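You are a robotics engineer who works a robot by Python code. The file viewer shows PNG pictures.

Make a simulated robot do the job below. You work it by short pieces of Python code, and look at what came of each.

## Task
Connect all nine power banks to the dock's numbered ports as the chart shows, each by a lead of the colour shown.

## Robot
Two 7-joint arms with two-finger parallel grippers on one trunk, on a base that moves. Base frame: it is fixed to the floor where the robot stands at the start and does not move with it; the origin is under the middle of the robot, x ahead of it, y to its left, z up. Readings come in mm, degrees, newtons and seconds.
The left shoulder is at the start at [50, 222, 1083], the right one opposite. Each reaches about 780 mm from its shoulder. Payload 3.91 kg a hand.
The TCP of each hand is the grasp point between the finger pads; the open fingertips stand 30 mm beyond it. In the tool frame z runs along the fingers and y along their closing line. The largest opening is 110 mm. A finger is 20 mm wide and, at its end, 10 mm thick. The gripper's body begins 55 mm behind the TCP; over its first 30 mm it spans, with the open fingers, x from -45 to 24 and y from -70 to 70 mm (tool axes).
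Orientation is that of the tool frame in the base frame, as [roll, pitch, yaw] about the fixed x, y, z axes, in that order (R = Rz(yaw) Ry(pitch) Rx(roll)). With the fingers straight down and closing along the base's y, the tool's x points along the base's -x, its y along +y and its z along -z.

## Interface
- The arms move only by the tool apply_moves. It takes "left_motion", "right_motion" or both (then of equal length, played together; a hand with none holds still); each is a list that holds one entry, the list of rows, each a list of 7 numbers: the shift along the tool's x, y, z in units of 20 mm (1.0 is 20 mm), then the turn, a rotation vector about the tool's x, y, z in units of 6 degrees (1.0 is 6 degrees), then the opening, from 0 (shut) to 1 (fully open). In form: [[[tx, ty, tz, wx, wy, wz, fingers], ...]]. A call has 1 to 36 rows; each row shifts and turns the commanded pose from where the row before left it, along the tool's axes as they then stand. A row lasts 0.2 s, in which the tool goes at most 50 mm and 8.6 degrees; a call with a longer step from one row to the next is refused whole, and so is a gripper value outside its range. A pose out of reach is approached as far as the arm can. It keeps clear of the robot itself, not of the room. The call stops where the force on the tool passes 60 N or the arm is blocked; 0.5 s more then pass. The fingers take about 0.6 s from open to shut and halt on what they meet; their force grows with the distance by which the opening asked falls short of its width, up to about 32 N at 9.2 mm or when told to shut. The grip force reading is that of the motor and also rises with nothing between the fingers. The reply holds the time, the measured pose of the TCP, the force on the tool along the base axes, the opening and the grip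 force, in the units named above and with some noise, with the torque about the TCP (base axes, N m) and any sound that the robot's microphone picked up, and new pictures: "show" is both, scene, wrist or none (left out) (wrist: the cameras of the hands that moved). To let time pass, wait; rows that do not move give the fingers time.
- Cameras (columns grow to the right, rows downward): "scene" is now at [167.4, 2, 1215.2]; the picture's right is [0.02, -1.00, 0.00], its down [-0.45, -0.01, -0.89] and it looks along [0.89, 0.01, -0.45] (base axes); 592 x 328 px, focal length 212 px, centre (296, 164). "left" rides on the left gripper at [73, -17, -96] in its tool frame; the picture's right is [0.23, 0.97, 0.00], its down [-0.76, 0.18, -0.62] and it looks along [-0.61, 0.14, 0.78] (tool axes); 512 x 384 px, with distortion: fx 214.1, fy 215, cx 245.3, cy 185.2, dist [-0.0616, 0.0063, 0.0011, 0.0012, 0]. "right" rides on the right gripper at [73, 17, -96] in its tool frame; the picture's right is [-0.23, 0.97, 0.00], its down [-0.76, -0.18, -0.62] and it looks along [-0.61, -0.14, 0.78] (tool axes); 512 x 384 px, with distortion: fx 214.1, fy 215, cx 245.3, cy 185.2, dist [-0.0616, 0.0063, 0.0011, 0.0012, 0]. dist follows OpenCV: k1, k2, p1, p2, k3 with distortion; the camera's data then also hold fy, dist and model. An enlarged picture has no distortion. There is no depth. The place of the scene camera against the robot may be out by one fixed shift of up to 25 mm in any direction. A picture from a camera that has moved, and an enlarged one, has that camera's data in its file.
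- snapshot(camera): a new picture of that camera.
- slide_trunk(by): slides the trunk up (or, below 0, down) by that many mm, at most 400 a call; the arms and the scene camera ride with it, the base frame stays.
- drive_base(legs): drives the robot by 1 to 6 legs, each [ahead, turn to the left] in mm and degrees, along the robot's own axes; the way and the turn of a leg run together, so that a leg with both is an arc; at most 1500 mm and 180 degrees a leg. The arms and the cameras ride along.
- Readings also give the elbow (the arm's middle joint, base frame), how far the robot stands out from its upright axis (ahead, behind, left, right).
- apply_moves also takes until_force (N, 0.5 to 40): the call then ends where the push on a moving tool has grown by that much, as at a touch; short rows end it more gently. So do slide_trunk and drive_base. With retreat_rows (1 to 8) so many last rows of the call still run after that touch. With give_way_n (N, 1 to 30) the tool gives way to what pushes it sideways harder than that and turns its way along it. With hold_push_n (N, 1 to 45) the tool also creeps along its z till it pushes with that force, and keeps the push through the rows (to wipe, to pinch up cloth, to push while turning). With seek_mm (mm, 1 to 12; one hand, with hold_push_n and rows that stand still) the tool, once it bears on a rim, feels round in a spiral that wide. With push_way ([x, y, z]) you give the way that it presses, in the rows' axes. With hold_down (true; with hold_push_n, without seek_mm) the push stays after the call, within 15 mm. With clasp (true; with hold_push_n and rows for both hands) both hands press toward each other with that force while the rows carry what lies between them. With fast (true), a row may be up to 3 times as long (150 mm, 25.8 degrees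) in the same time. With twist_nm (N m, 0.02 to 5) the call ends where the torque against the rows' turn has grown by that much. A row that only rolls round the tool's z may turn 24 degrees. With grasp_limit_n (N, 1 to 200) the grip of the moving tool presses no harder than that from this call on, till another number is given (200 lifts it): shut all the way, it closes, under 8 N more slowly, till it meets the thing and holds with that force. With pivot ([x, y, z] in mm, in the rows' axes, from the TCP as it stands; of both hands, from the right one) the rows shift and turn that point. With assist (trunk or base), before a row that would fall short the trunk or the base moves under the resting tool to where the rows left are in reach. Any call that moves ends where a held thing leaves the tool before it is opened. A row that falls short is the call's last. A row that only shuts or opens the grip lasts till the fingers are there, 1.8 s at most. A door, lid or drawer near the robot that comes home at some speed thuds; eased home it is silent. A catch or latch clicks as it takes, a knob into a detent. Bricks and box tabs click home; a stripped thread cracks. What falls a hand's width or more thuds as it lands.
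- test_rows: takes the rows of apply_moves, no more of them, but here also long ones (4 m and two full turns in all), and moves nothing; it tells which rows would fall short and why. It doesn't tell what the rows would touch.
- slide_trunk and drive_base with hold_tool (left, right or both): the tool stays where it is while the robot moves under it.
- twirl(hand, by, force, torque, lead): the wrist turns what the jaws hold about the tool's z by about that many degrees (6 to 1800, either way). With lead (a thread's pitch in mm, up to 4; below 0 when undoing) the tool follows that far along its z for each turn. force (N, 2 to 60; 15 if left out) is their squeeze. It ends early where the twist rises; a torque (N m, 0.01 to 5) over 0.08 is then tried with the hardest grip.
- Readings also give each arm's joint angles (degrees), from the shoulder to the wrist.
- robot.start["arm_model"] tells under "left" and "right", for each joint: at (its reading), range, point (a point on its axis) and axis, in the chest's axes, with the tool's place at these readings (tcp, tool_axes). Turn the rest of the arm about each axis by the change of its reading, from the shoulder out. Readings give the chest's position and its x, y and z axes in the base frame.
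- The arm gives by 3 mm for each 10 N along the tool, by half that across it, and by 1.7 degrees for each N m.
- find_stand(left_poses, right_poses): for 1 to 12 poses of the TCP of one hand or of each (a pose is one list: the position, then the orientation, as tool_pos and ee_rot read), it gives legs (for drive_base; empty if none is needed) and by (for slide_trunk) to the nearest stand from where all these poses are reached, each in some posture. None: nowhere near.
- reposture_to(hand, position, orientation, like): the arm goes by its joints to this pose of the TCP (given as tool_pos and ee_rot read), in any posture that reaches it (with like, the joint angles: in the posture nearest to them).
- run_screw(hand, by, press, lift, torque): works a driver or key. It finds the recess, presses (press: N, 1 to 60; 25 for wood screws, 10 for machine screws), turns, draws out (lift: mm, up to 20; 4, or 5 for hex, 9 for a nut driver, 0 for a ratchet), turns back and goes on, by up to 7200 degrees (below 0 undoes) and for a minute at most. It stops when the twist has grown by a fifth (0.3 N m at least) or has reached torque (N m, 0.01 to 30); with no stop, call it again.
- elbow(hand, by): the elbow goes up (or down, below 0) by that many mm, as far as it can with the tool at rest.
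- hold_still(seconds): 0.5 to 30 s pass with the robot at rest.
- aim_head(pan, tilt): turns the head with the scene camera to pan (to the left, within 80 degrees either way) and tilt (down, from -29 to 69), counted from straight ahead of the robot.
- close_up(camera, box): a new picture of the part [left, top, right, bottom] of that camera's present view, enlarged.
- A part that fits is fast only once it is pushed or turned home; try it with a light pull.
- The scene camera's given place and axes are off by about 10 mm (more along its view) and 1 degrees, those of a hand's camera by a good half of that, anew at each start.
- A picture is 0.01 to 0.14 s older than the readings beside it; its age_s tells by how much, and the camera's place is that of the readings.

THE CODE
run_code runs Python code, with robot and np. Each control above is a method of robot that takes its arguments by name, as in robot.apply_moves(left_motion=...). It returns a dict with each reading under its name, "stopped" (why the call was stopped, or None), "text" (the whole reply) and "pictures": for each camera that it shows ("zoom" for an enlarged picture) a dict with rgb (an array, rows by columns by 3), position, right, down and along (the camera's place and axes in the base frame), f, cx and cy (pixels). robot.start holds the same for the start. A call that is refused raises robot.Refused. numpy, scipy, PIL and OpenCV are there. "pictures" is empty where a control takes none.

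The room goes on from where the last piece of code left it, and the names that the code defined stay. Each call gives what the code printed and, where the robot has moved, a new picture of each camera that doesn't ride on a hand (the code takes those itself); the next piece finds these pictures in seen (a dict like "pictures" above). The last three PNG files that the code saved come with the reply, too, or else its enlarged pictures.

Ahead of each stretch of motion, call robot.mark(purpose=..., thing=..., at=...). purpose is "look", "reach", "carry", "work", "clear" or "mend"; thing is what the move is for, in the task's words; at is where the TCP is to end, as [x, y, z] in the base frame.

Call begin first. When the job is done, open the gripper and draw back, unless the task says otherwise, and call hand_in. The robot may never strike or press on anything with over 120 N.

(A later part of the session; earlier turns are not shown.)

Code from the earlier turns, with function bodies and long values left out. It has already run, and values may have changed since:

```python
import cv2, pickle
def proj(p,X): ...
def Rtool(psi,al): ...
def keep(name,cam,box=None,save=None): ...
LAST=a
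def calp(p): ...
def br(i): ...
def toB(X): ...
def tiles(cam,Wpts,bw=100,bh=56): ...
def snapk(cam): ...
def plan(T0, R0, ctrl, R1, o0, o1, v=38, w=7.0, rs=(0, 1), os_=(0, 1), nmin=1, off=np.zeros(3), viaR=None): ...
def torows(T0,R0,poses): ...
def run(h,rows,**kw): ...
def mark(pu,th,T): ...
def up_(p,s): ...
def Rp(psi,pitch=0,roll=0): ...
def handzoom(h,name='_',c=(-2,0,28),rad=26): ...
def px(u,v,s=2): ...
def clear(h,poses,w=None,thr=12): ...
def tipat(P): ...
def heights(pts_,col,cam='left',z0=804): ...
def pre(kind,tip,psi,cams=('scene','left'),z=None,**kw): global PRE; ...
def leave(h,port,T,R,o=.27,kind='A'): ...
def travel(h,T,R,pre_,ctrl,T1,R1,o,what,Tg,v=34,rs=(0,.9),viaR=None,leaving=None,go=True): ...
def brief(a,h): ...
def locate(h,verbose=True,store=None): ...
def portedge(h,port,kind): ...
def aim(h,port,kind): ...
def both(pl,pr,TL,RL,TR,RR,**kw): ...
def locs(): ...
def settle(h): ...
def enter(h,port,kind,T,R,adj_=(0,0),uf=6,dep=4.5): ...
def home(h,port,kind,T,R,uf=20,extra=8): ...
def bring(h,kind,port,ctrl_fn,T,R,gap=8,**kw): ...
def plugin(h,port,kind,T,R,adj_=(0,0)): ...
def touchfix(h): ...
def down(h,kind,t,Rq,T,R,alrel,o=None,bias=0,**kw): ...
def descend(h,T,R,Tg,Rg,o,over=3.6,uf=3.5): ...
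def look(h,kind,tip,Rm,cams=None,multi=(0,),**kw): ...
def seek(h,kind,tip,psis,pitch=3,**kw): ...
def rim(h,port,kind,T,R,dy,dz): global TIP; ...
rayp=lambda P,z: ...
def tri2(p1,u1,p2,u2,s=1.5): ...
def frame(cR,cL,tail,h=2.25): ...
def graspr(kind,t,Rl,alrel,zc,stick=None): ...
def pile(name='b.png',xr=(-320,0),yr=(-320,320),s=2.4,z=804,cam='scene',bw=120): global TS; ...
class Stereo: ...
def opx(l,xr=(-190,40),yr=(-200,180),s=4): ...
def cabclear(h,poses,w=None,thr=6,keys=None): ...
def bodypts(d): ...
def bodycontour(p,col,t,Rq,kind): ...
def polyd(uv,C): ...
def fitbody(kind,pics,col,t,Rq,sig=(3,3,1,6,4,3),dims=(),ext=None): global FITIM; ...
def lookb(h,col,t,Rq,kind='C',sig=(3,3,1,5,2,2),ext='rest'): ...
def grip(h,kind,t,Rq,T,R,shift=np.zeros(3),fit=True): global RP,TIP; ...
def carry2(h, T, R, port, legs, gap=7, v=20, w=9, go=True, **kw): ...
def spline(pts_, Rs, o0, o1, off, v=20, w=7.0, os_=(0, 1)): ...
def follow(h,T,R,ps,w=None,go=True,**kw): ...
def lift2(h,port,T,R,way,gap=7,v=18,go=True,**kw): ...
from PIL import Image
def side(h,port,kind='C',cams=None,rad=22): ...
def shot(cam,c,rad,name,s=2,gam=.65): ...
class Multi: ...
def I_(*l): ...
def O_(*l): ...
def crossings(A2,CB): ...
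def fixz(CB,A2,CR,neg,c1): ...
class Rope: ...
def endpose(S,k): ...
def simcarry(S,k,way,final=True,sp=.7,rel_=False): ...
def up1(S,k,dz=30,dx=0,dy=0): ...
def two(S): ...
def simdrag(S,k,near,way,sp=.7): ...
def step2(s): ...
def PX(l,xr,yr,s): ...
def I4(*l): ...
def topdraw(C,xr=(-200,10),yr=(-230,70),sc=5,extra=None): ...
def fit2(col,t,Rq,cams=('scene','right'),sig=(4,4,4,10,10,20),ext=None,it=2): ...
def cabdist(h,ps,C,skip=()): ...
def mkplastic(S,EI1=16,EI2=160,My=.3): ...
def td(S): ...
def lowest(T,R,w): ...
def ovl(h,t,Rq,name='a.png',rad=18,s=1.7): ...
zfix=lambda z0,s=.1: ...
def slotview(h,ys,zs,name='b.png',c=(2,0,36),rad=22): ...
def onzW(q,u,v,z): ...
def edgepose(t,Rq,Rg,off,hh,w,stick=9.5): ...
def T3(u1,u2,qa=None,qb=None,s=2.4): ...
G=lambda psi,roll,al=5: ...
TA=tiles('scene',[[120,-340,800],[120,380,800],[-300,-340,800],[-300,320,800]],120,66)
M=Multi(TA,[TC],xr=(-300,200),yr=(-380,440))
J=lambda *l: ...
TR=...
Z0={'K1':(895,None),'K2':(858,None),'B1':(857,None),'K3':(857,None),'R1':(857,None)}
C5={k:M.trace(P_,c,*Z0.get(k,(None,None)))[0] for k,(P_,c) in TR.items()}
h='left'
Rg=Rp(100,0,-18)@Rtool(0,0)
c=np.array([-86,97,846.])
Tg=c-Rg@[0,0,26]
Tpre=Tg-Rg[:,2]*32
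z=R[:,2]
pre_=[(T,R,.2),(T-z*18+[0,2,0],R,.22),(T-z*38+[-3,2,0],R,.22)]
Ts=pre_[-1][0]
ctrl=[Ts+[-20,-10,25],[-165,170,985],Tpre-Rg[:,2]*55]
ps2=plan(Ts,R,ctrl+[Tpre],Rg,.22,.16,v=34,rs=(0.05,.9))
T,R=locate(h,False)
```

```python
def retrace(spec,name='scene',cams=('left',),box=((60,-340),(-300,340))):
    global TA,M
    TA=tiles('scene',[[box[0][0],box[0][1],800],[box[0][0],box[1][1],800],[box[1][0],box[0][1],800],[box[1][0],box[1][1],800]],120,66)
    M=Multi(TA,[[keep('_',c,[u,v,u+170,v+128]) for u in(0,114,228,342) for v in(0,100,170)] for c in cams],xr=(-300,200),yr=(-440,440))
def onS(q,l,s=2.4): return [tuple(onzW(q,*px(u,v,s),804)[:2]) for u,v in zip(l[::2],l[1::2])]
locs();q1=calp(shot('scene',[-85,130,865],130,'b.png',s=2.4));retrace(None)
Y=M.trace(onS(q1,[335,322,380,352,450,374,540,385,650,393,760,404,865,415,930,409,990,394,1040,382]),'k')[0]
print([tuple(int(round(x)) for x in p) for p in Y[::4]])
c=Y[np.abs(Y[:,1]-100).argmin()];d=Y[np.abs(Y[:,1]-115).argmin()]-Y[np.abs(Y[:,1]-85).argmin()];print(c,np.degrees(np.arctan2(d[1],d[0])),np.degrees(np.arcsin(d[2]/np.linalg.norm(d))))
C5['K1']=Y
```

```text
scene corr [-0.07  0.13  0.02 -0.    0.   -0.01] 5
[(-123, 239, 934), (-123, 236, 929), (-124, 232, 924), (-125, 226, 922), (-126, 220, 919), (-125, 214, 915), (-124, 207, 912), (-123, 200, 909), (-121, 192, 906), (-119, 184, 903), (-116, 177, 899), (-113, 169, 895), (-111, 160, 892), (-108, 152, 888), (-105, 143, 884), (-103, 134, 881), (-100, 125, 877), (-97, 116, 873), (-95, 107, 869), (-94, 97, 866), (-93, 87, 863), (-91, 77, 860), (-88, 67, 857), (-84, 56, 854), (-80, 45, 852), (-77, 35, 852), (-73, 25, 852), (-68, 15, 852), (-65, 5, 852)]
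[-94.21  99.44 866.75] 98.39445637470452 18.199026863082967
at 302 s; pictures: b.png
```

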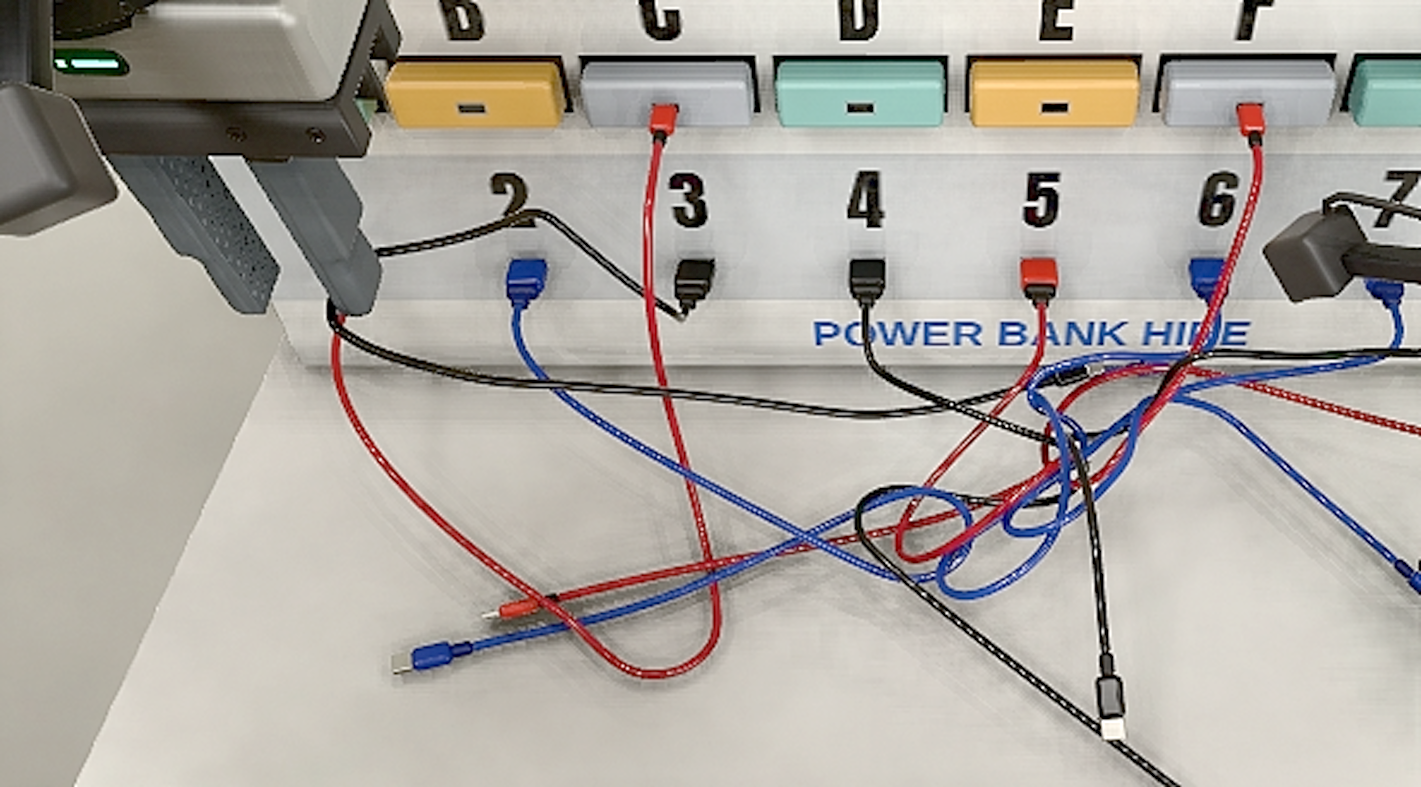

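```python
mark('clear',"port 3's black lead",T+[0,-34,22])
a=run(h,torows(T,R,[(T+[2,-10,3],R,.22),(T+[2,-22,11],R,.22),(T+[0,-34,22],R,.22)]));settle(h);T,R=locate(h,False)
Image.fromarray(br(up_(snapk(h),2))).save('a.png');q1=calp(shot('scene',[-85,130,865],130,'b.png',s=2.4))
```

```text
left t=303.4 TCP [-119.2  214.2  989. ] psi -2.0 al 12.1 roll -0.2 F [ 0.4 -0.1  0. ] grip 23.6 0.0 q [110, 43, -114, 102, -87, 70, -126] |
at 303 s; pictures: scene, a.png, b.png
```

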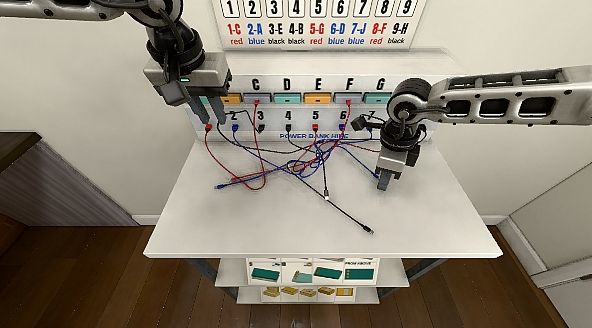

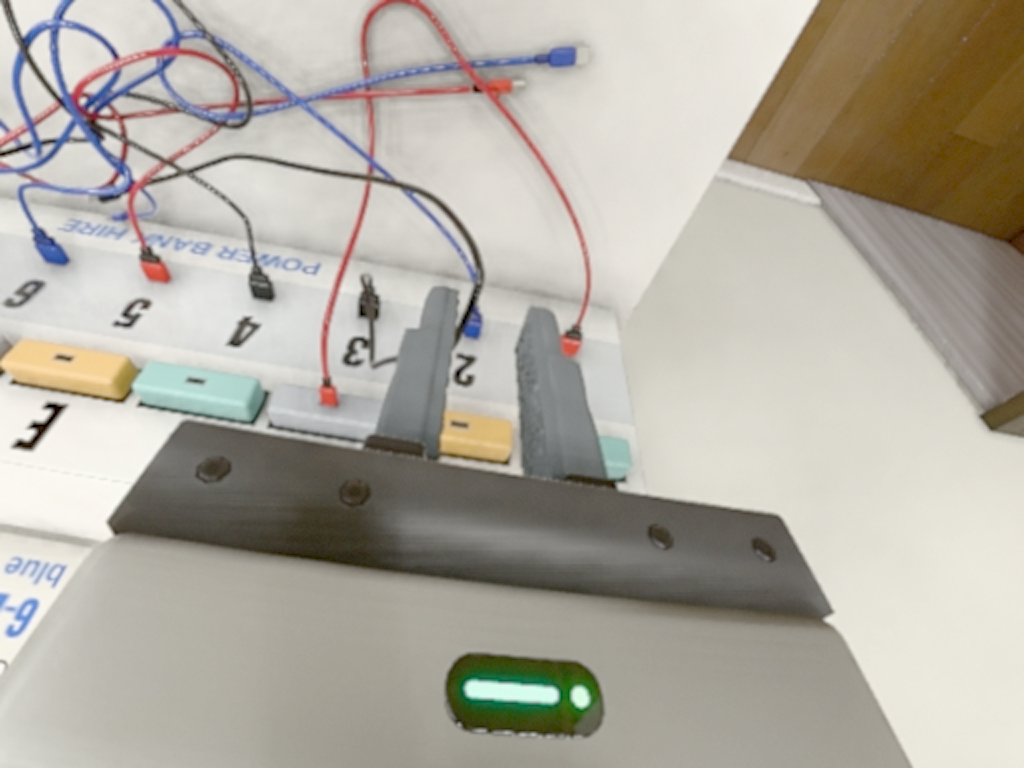

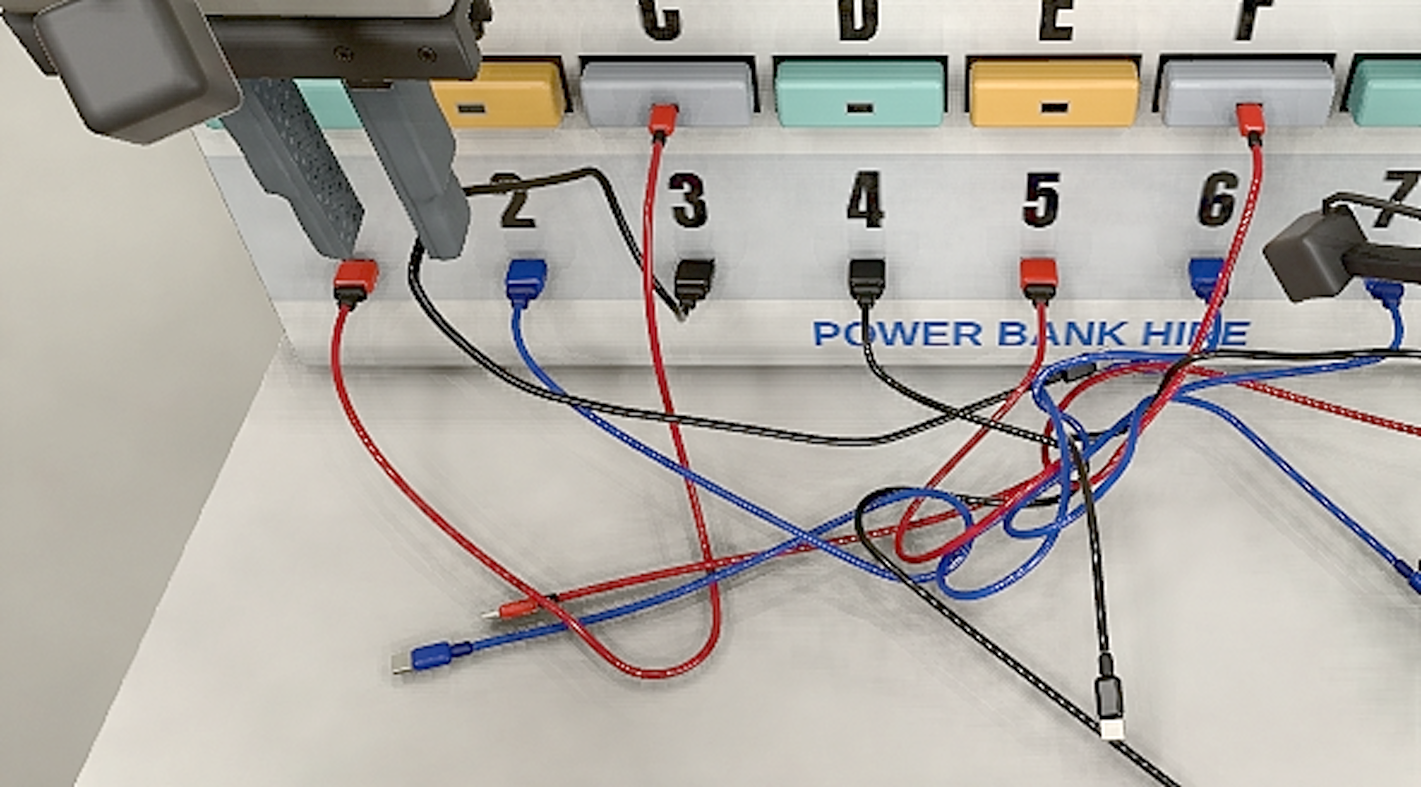

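```python
slotview(h,[-11.8,11.8],[30,10],name='a.png',c=(-8,-8,20),rad=34);q3=calp(shot('scene',T+R@[-10,-10,20],40,'b.png',s=2.4))
retrace(None)
Y=M.trace(onS(q1,[420,240,413,275,435,315,490,365,560,398,670,420,770,433,865,441,920,428,990,402,1040,383]),'k')[0]
print([tuple(int(round(x)) for x in p) for p in Y[::4]]);print(((Y[:14]-T)@R).round(0))
Y2=M.trace(onS(q1,[470,190,530,182,585,173,603,180,630,235,660,290,680,317]),'k')[0];print(((Y2[:18]-T)@R).round(0))
```

```text
[(-112, 207, 958), (-119, 208, 957), (-121, 209, 953), (-122, 209, 948), (-122, 208, 942), (-122, 207, 936), (-121, 205, 930), (-121, 202, 924), (-121, 199, 919), (-124, 193, 916), (-126, 188, 913), (-126, 182, 909), (-124, 176, 903), (-122, 170, 897), (-118, 163, 891), (-115, 155, 885), (-112, 147, 880), (-109, 139, 875), (-106, 130, 871), (-104, 121, 866), (-101, 111, 862), (-99, 102, 857), (-98, 91, 854), (-96, 81, 851), (-93, 70, 848), (-89, 60, 846), (-83, 50, 845), (-78, 40, 845), (-74, 30, 846), (-71, 21, 848), (-66, 11, 848), (-59, 1, 846)]
[[-1. -7. 33.]
 [ 1. -6. 32.]
 [ 3. -6. 32.]
 [ 5. -6. 32.]
 [ 6. -6. 32.]
 [ 7. -6. 33.]
 [ 8. -6. 33.]
 [ 9. -6. 34.]
 [10. -5. 35.]
 [10. -5. 37.]
 [10. -5. 38.]
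 [11. -5. 39.]
 [11. -5. 41.]
 [12. -5. 42.]]
[[-55.  -0.  69.]
 [-54.  -3.  69.]
 [-54.  -5.  69.]
 [-54.  -7.  69.]
 [-55.  -9.  69.]
 [-56. -11.  70.]
 [-58. -12.  71.]
 [-59. -14.  72.]
 [-61. -16.  73.]
 [-63. -17.  75.]
 [-65. -19.  76.]
 [-68. -20.  77.]
 [-70. -22.  78.]
 [-72. -24.  79.]
 [-73. -26.  81.]
 [-75. -27.  81.]
 [-76. -29.  82.]
 [-77. -31.  83.]]
at 303 s; pictures: a.png, b.png
```

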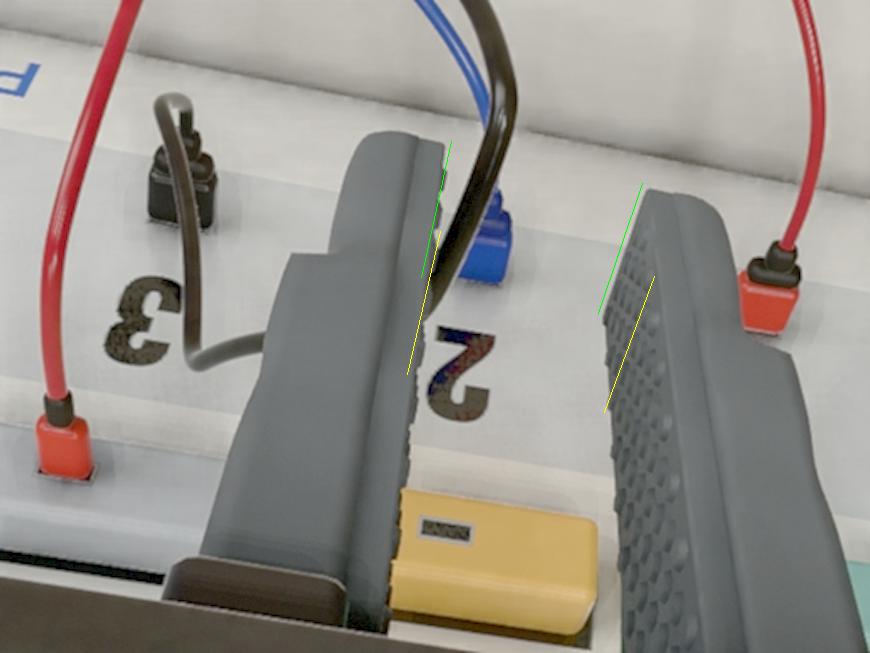

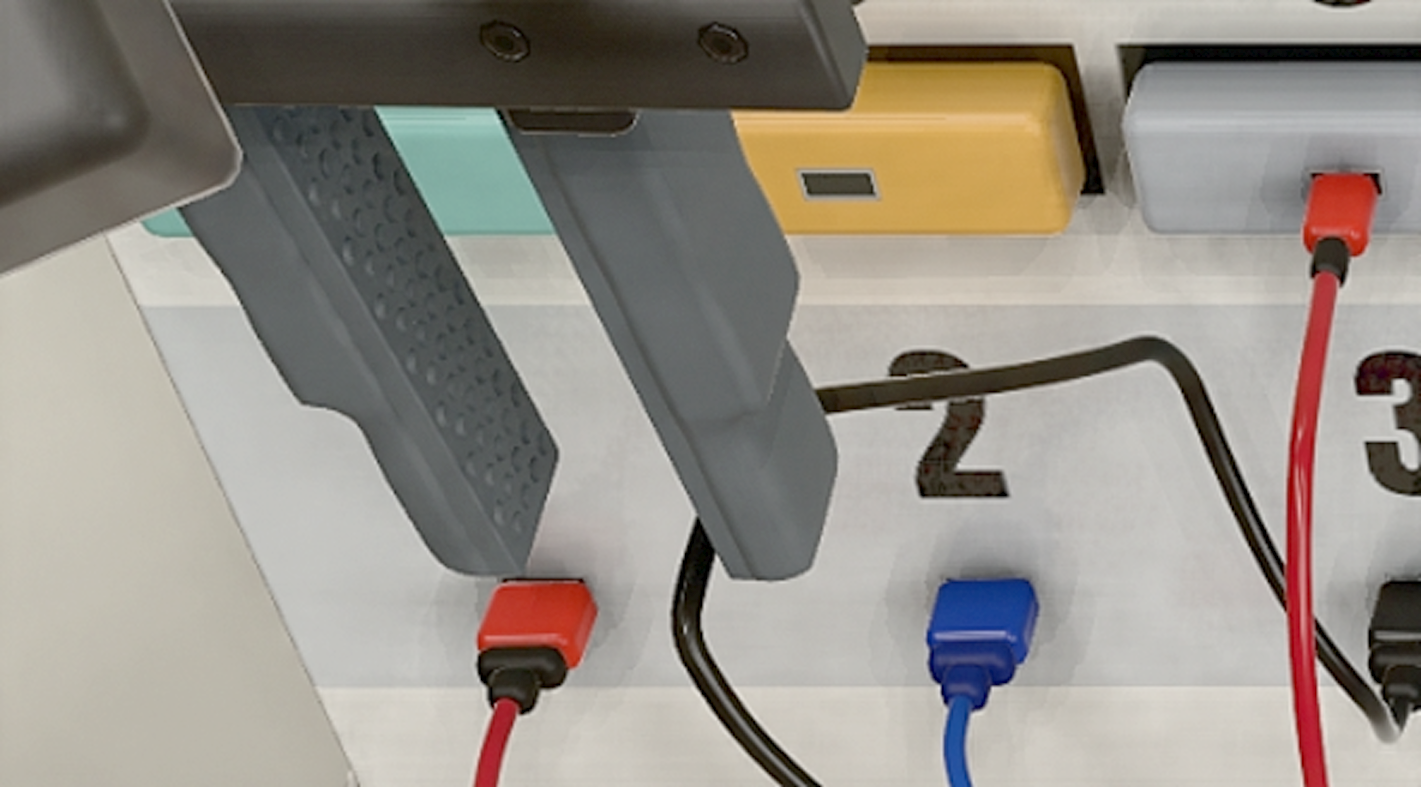

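```python
mark('clear',"port 3's black lead",T+[-10,-26,24])
a=run(h,torows(T,R,[(T+[-2,-8,8],R,.22),(T+[-5,-17,17],R,.22),(T+[-10,-26,24],R,.22)]),until_force=4);settle(h);T,R=locate(h,False)
Image.fromarray(br(up_(snapk(h),2))).save('a.png');q1=calp(shot('scene',[-85,130,885],130,'b.png',s=2.4))
```

```text
left t=305.3 TCP [-129.7  189.5 1013.2] psi -2.1 al 12.1 roll -0.2 F [-0.2 -0.3  1.1] grip 23.6 0.0 q [113, 41, -112, 104, -85, 73, -122] |
at 307 s; pictures: scene, a.png, b.png
```

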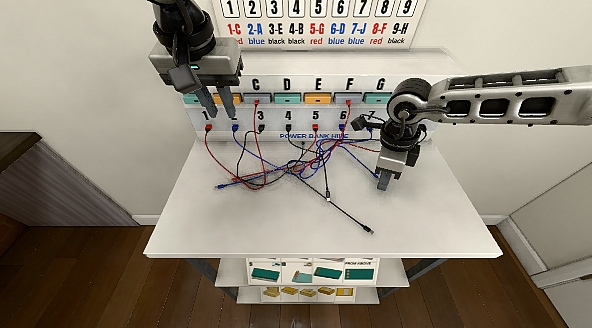

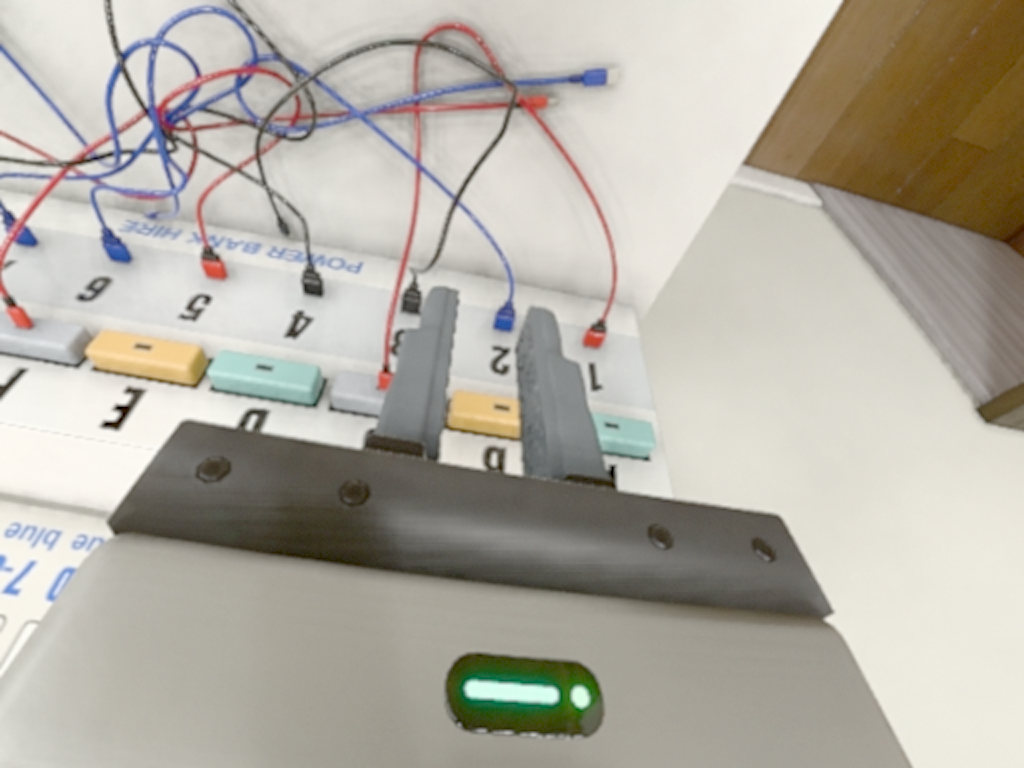

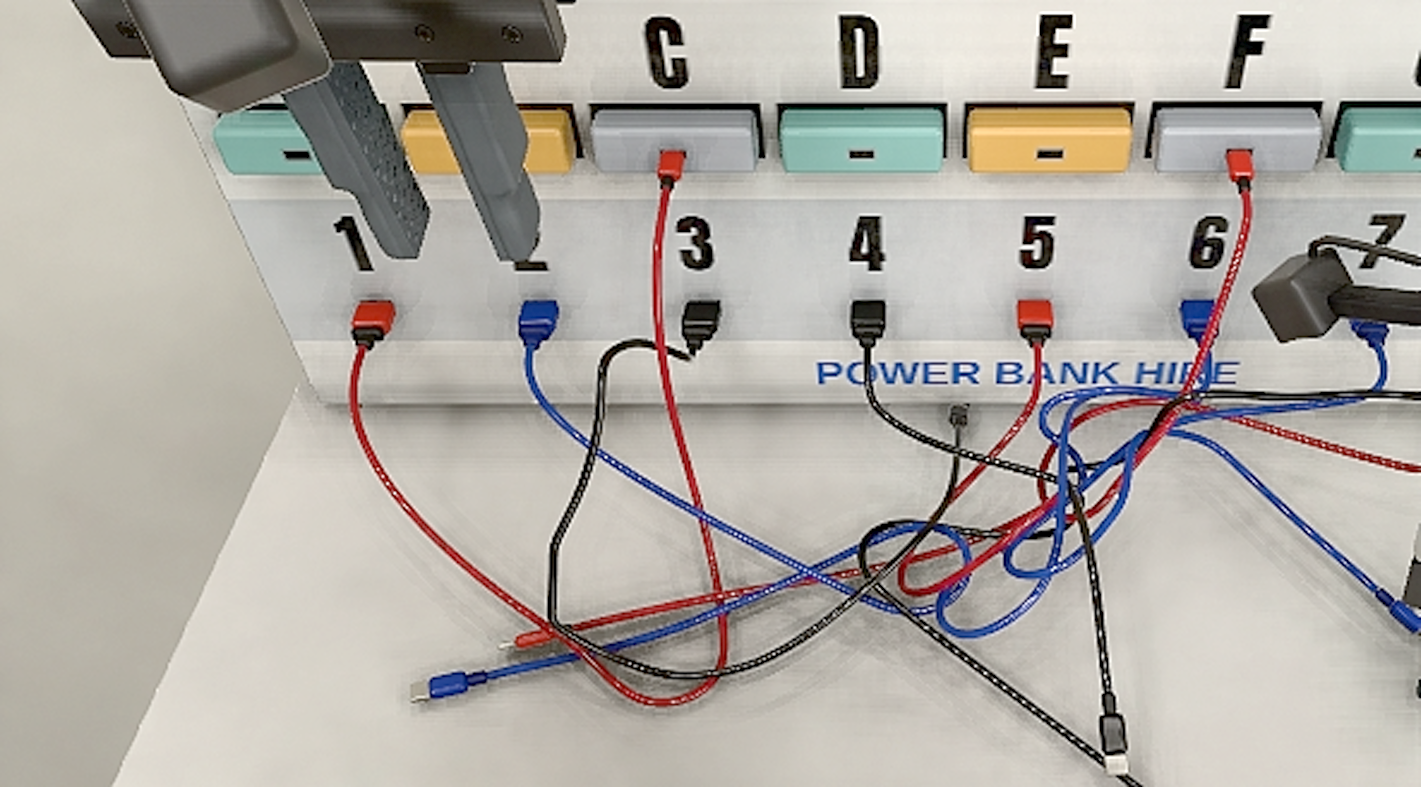

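```python
locs();locate('left');retrace(None);q1=calp(shot('scene',[-85,130,885],130,'b.png',s=2.4))
TR={'K1':([695,352,660,346,625,345,603,370,597,440,575,500,553,555,552,610,580,642,640,668,710,675,790,645,860,595,920,535,950,485,958,440,958,408],'k'),
'K3':([868,345,872,395,905,432,960,455,1020,470,1070,483],'k'),
'K2':([1060,527,1020,536,970,530,915,521,878,532,863,560,880,590,940,635,1020,700,1100,760],'k'),
'R1':([1037,345,1033,390,1005,440,960,490,925,540,902,575,912,593,945,582,1000,545,1050,505],'r'),
'B1':([530,345,537,390,580,440,660,492,750,540,830,582,880,603,925,612,955,595,968,560,955,535,920,526,880,540,810,577,730,612,640,643,560,663,480,680,420,692],'b'),
'B2':([1050,575,1030,608,995,630,965,635,943,620,943,595],'b'),
'R2':([667,190,657,260,660,350,680,450,705,540,722,630,718,675,690,700,650,703,610,680,560,638,480,565,410,490,365,420,355,370,363,345],'r')}
Z0={'K1':(858,None),'B1':(857,None),'K3':(857,None),'R1':(857,None),'R2':(944,857)}
C5={k:M.trace(onS(q1,P_),c,*Z0.get(k,(None,None)))[0] for k,(P_,c) in TR.items()}
Image.fromarray(topdraw(C5,xr=(-240,10),yr=(-60,300),sc=3.8)).save('a.png')
for k in ('K1','K3','K2','B2'): print(k,[tuple(int(round(x)) for x in p) for p in C5[k][::5]])
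shot('left',[-70,40,830],70,'c.png',s=2.4)
```

```text
scene corr [-0.05  0.1   0.02 -0.    0.    0.  ] 5
locate left ['A', 'B', 'D', 'E'] corr [ 1.72 -0.16  0.09  0.01  0.01 -0.04] res 0.4 TCP [-129.95  189.29 1013.83]
K1 [(-33, 144, 861), (-56, 150, 883), (-74, 157, 901), (-89, 163, 908), (-101, 165, 908), (-108, 165, 903), (-112, 166, 896), (-115, 167, 888), (-120, 171, 881), (-126, 175, 875), (-132, 179, 868), (-138, 183, 860), (-146, 186, 854), (-152, 187, 845), (-156, 185, 834), (-155, 179, 821), (-156, 169, 812), (-158, 156, 808), (-159, 142, 805), (-158, 127, 805), (-156, 112, 810), (-151, 99, 815), (-146, 88, 820), (-138, 77, 824), (-131, 67, 828), (-123, 59, 832), (-115, 51, 836), (-104, 44, 838), (-90, 39, 837), (-70, 35, 830), (-46, 33, 821), (-25, 32, 814)]
K3 [(-24, 72, 858), (-40, 73, 860), (-48, 71, 855), (-53, 66, 848), (-64, 58, 847), (-72, 47, 846), (-77, 35, 845), (-82, 22, 844), (-86, 8, 845), (-93, -5, 846)]
K2 [(-100, -7, 826), (-105, 7, 826), (-104, 21, 826), (-100, 35, 827), (-97, 49, 827), (-98, 63, 824), (-110, 72, 824), (-125, 70, 825), (-137, 61, 825), (-147, 51, 825), (-156, 40, 825), (-165, 29, 822), (-173, 19, 819), (-184, 9, 819), (-195, -1, 819), (-204, -12, 819)]
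B2 [(-145, 1, 849), (-154, 7, 844), (-160, 16, 839), (-162, 30, 834), (-151, 41, 830)]
at 307 s; pictures: b.png, a.png, c.png
```

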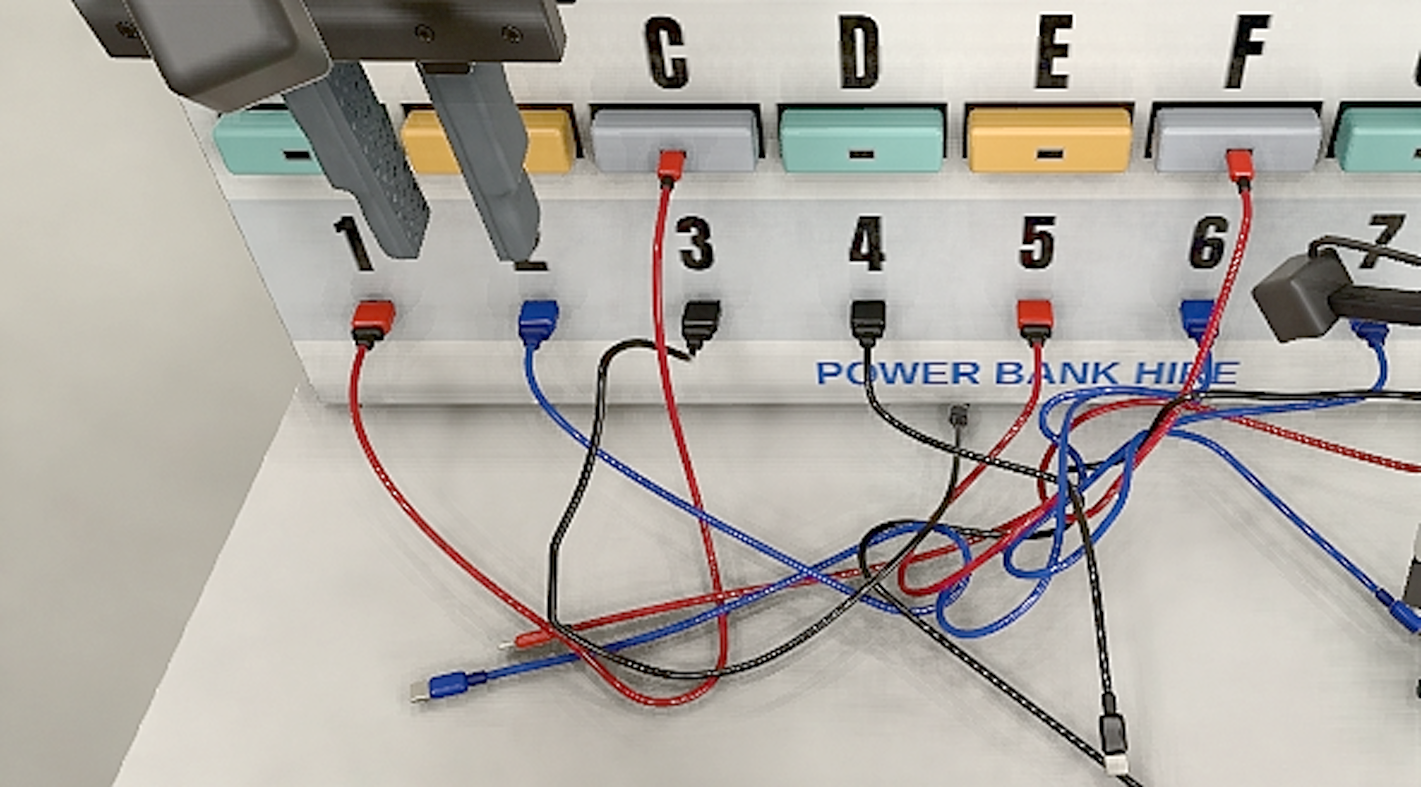

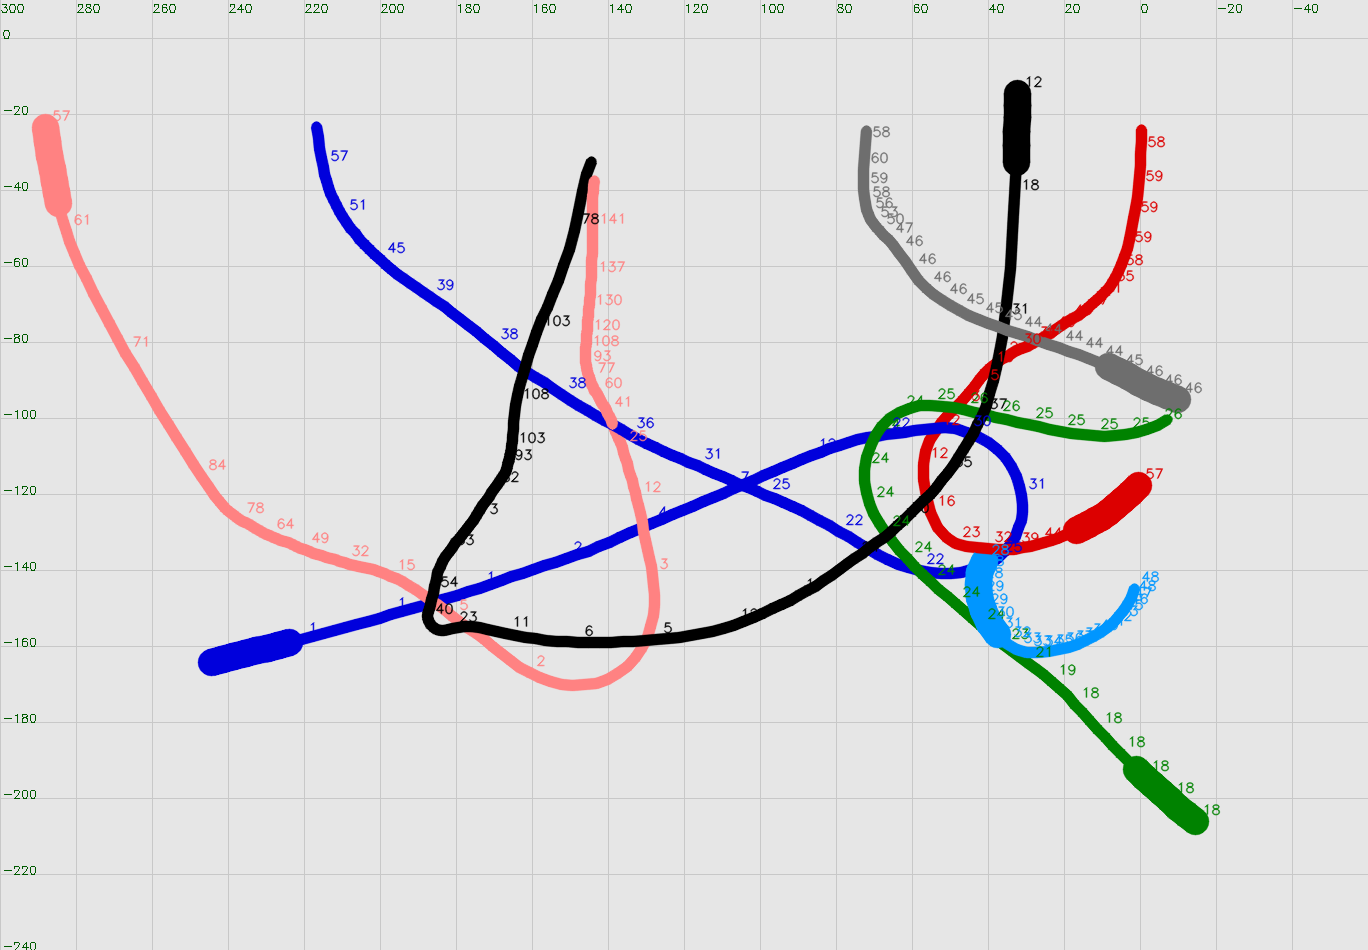

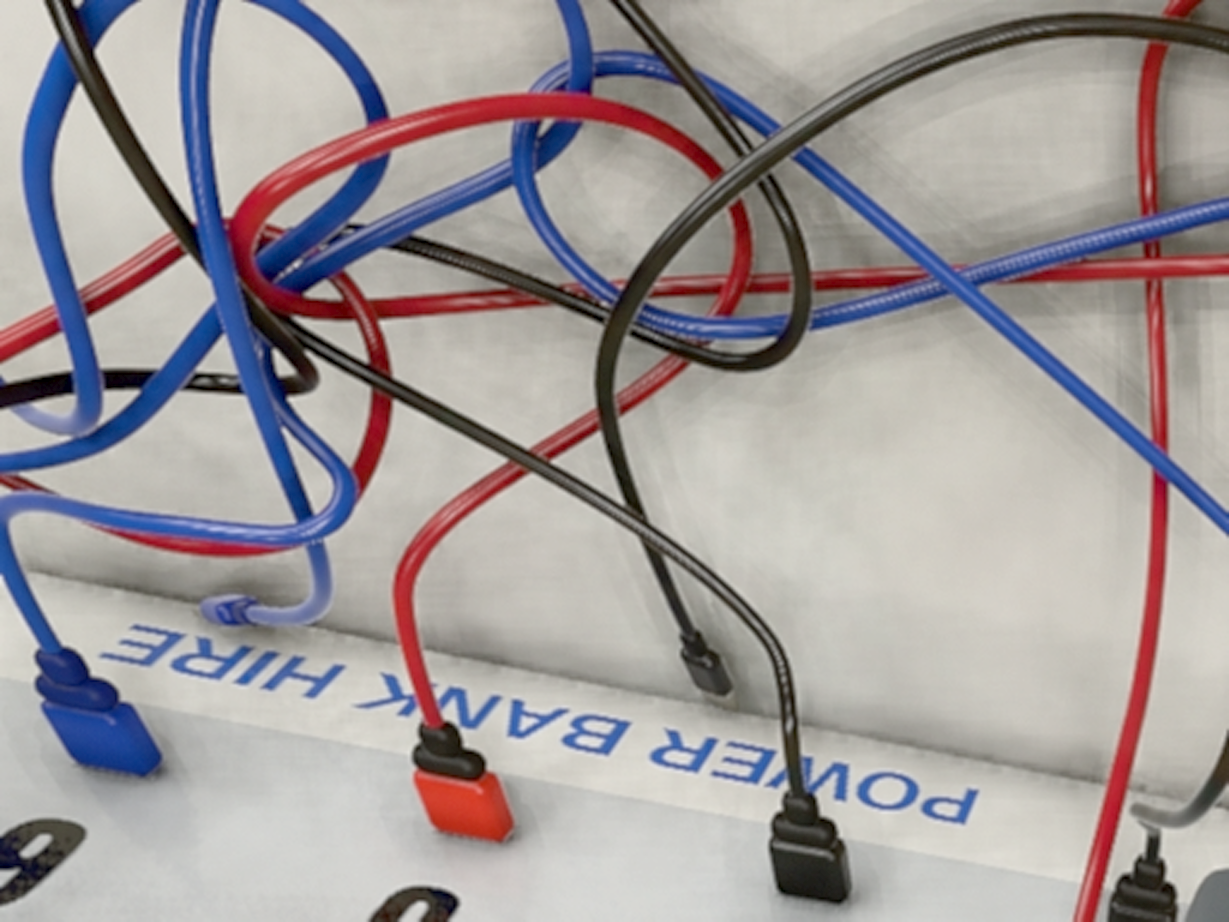

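```python
h='left';T,R=locate(h,False)
c=np.array([-145.5,87,820.]);Rg=Rp(119,0,-6)@Rtool(0,-15);Tg=c-Rg@[0,0,26];Tpre=Tg-Rg[:,2]*26
ctrl=[T+[-25,-45,0],Tpre-Rg[:,2]*70]
ps2=plan(T,R,ctrl+[Tpre],Rg,.22,.15,v=34,rs=(0,.85));clear(h,ps2+[(Tg,Rg,.15)],thr=25);cabdist(h,ps2,C5);cabdist(h,[(Tg,Rg,.15)],C5)
print(Rg[:,2])
a=travel(h,T,R,[],ctrl,Tpre,Rg,.15,"port 3's black lead",Tg,rs=(0,.85),go=False)
```

```text
clearance {('fing', 'table'): (12.7, 25)} of 26
cables {}
cables {('fing', 'K1'): (6.9, 0), ('fing', 'B1'): (1.4, 0)}
[ 0.21 -0.18 -0.96]
clearance {} of 25
at 307 s; pictures: scene, 2741_zoom.png, 2742_zoom.png
```

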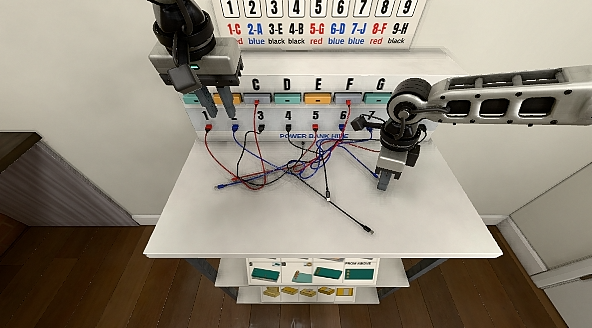

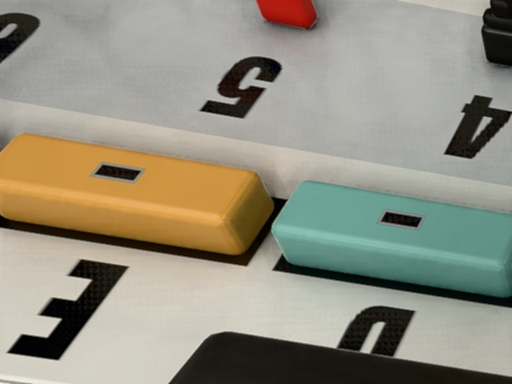

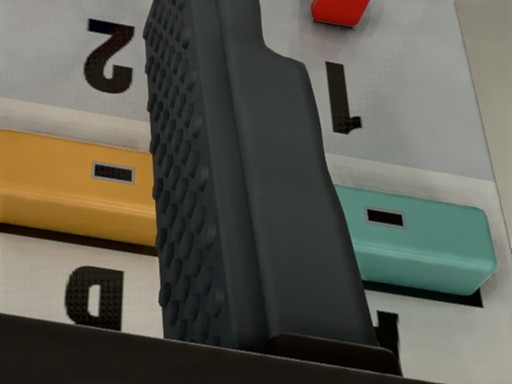

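```python
c=np.array([-148.5,93,817.5]);Rg=Rp(116,0,-3)@Rtool(0,-15);Tg=c-Rg@[0,0,26];Tpre=Tg-Rg[:,2]*28
a=travel(h,T,R,[],[T+[-25,-45,0],Tpre-Rg[:,2]*70],Tpre,Rg,.12,"port 3's black lead",Tg,rs=(0,.85));settle(h);locs();T,R=locate(h)
p=handzoom(h,c=(0,0,55),rad=45);q2=calp(p);im=br(up_(p,2.2))
for k in C5:
    for u,v in proj(q2,toB(C5[k]))*2.2: cv2.circle(im,(int(u),int(v)),2,(0,255,0) if k=='K1' else (255,255,0),-1)
Image.fromarray(im).save('a.png');q1=calp(shot('scene',c,60,'b.png',s=2.4))
```

```text
clearance {} of 25
left t=312.5 TCP [-156.6  103.5  869.8] psi 116.2 al -15.2 roll -3.1 F [ 0.5 -0.2 -0.3] grip 13.9 0.1 q [96, 31, -119, 103, -96, 49, 9] | 
scene corr [ 0.02  0.11  0.07 -0.    0.   -0.  ] 3
locate left [] corr [0. 0. 0. 0. 0. 0.] res 0.0 TCP [-158.07  103.62  871.14]
at 313 s; pictures: scene, a.png, b.png
```

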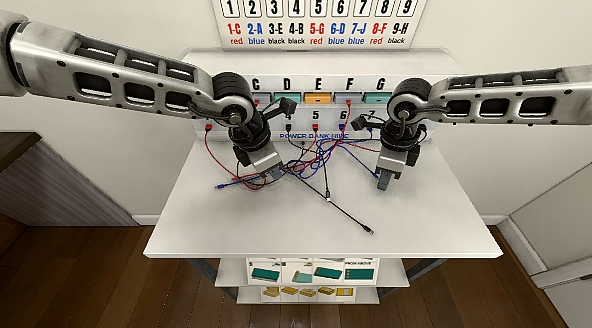

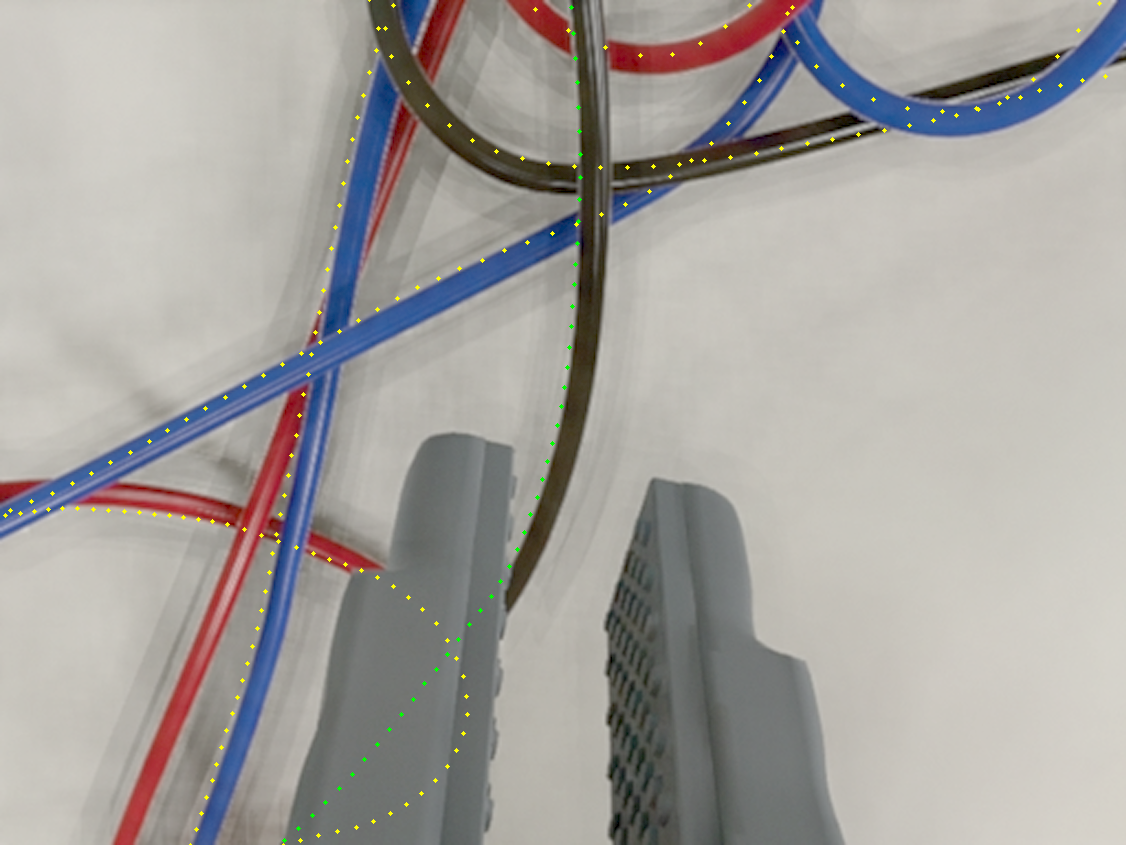

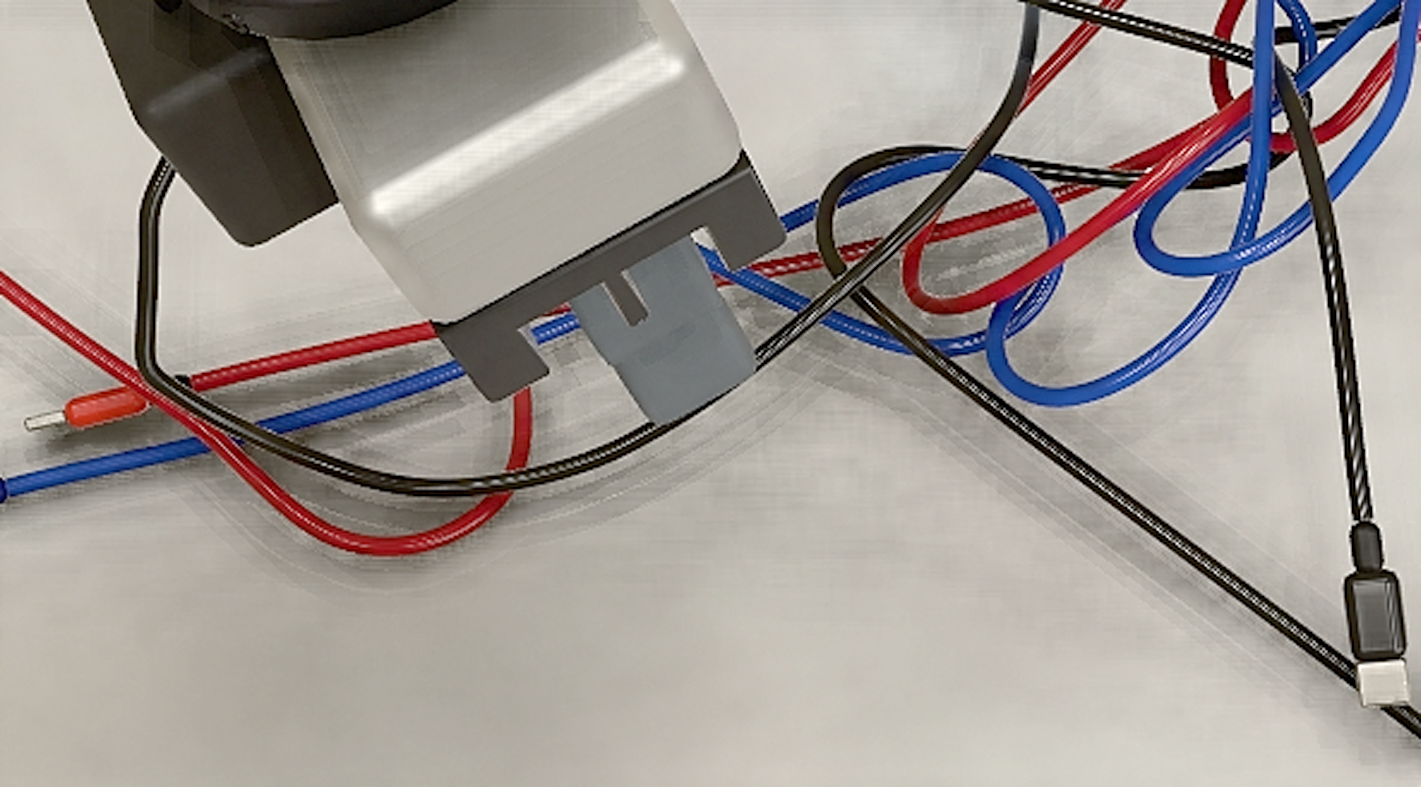

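```python
Y=(C5['K1']-T)@R;Y=Y[(np.abs(Y[:,0])<12)&(Y[:,2]>40)&(np.abs(Y[:,1])<15)];print(Y.round(1))
dy=Y[:,1].mean()+1.8;dz=Y[:,2].mean()-25;print(dy,dz)
mark('reach',"port 3's black lead",T+R@[0,dy,dz])
ps=[(T+R@[0,dy*min(1,f*2),dz*f],R,.12) for f in(.2,.5,.8,1)]+[(T+R@[0,dy,dz],R,0)]
a=run(h,torows(T,R,ps));settle(h);T,R=locate(h,False)
slotview(h,[-1.2,1.2],[30],name='a.png',c=(10,0,28),rad=36);shot('scene',[-120,90,840],110,'b.png',s=2.4)
```

```text
[[-11.1  -1.1  55.9]
 [ -8.2  -1.   55.8]
 [ -5.3  -1.   55.7]
 [ -2.5  -1.   55.3]
 [  0.3  -1.   55. ]
 [  3.   -1.2  54.8]
 [  5.7  -1.4  54.7]
 [  8.4  -1.6  54.5]
 [ 11.1  -2.   54.4]]
0.5331568744007471 30.13257991272321
left t=314.2 TCP [-153.8   96.8  840.7] psi 116.4 al -15.2 roll -3.1 F [ 1.4  0.1 -0.2] grip 2.7 32.0 q [92, 28, -120, 99, -99, 47, 10] |
at 314 s; pictures: scene, a.png, b.png
```

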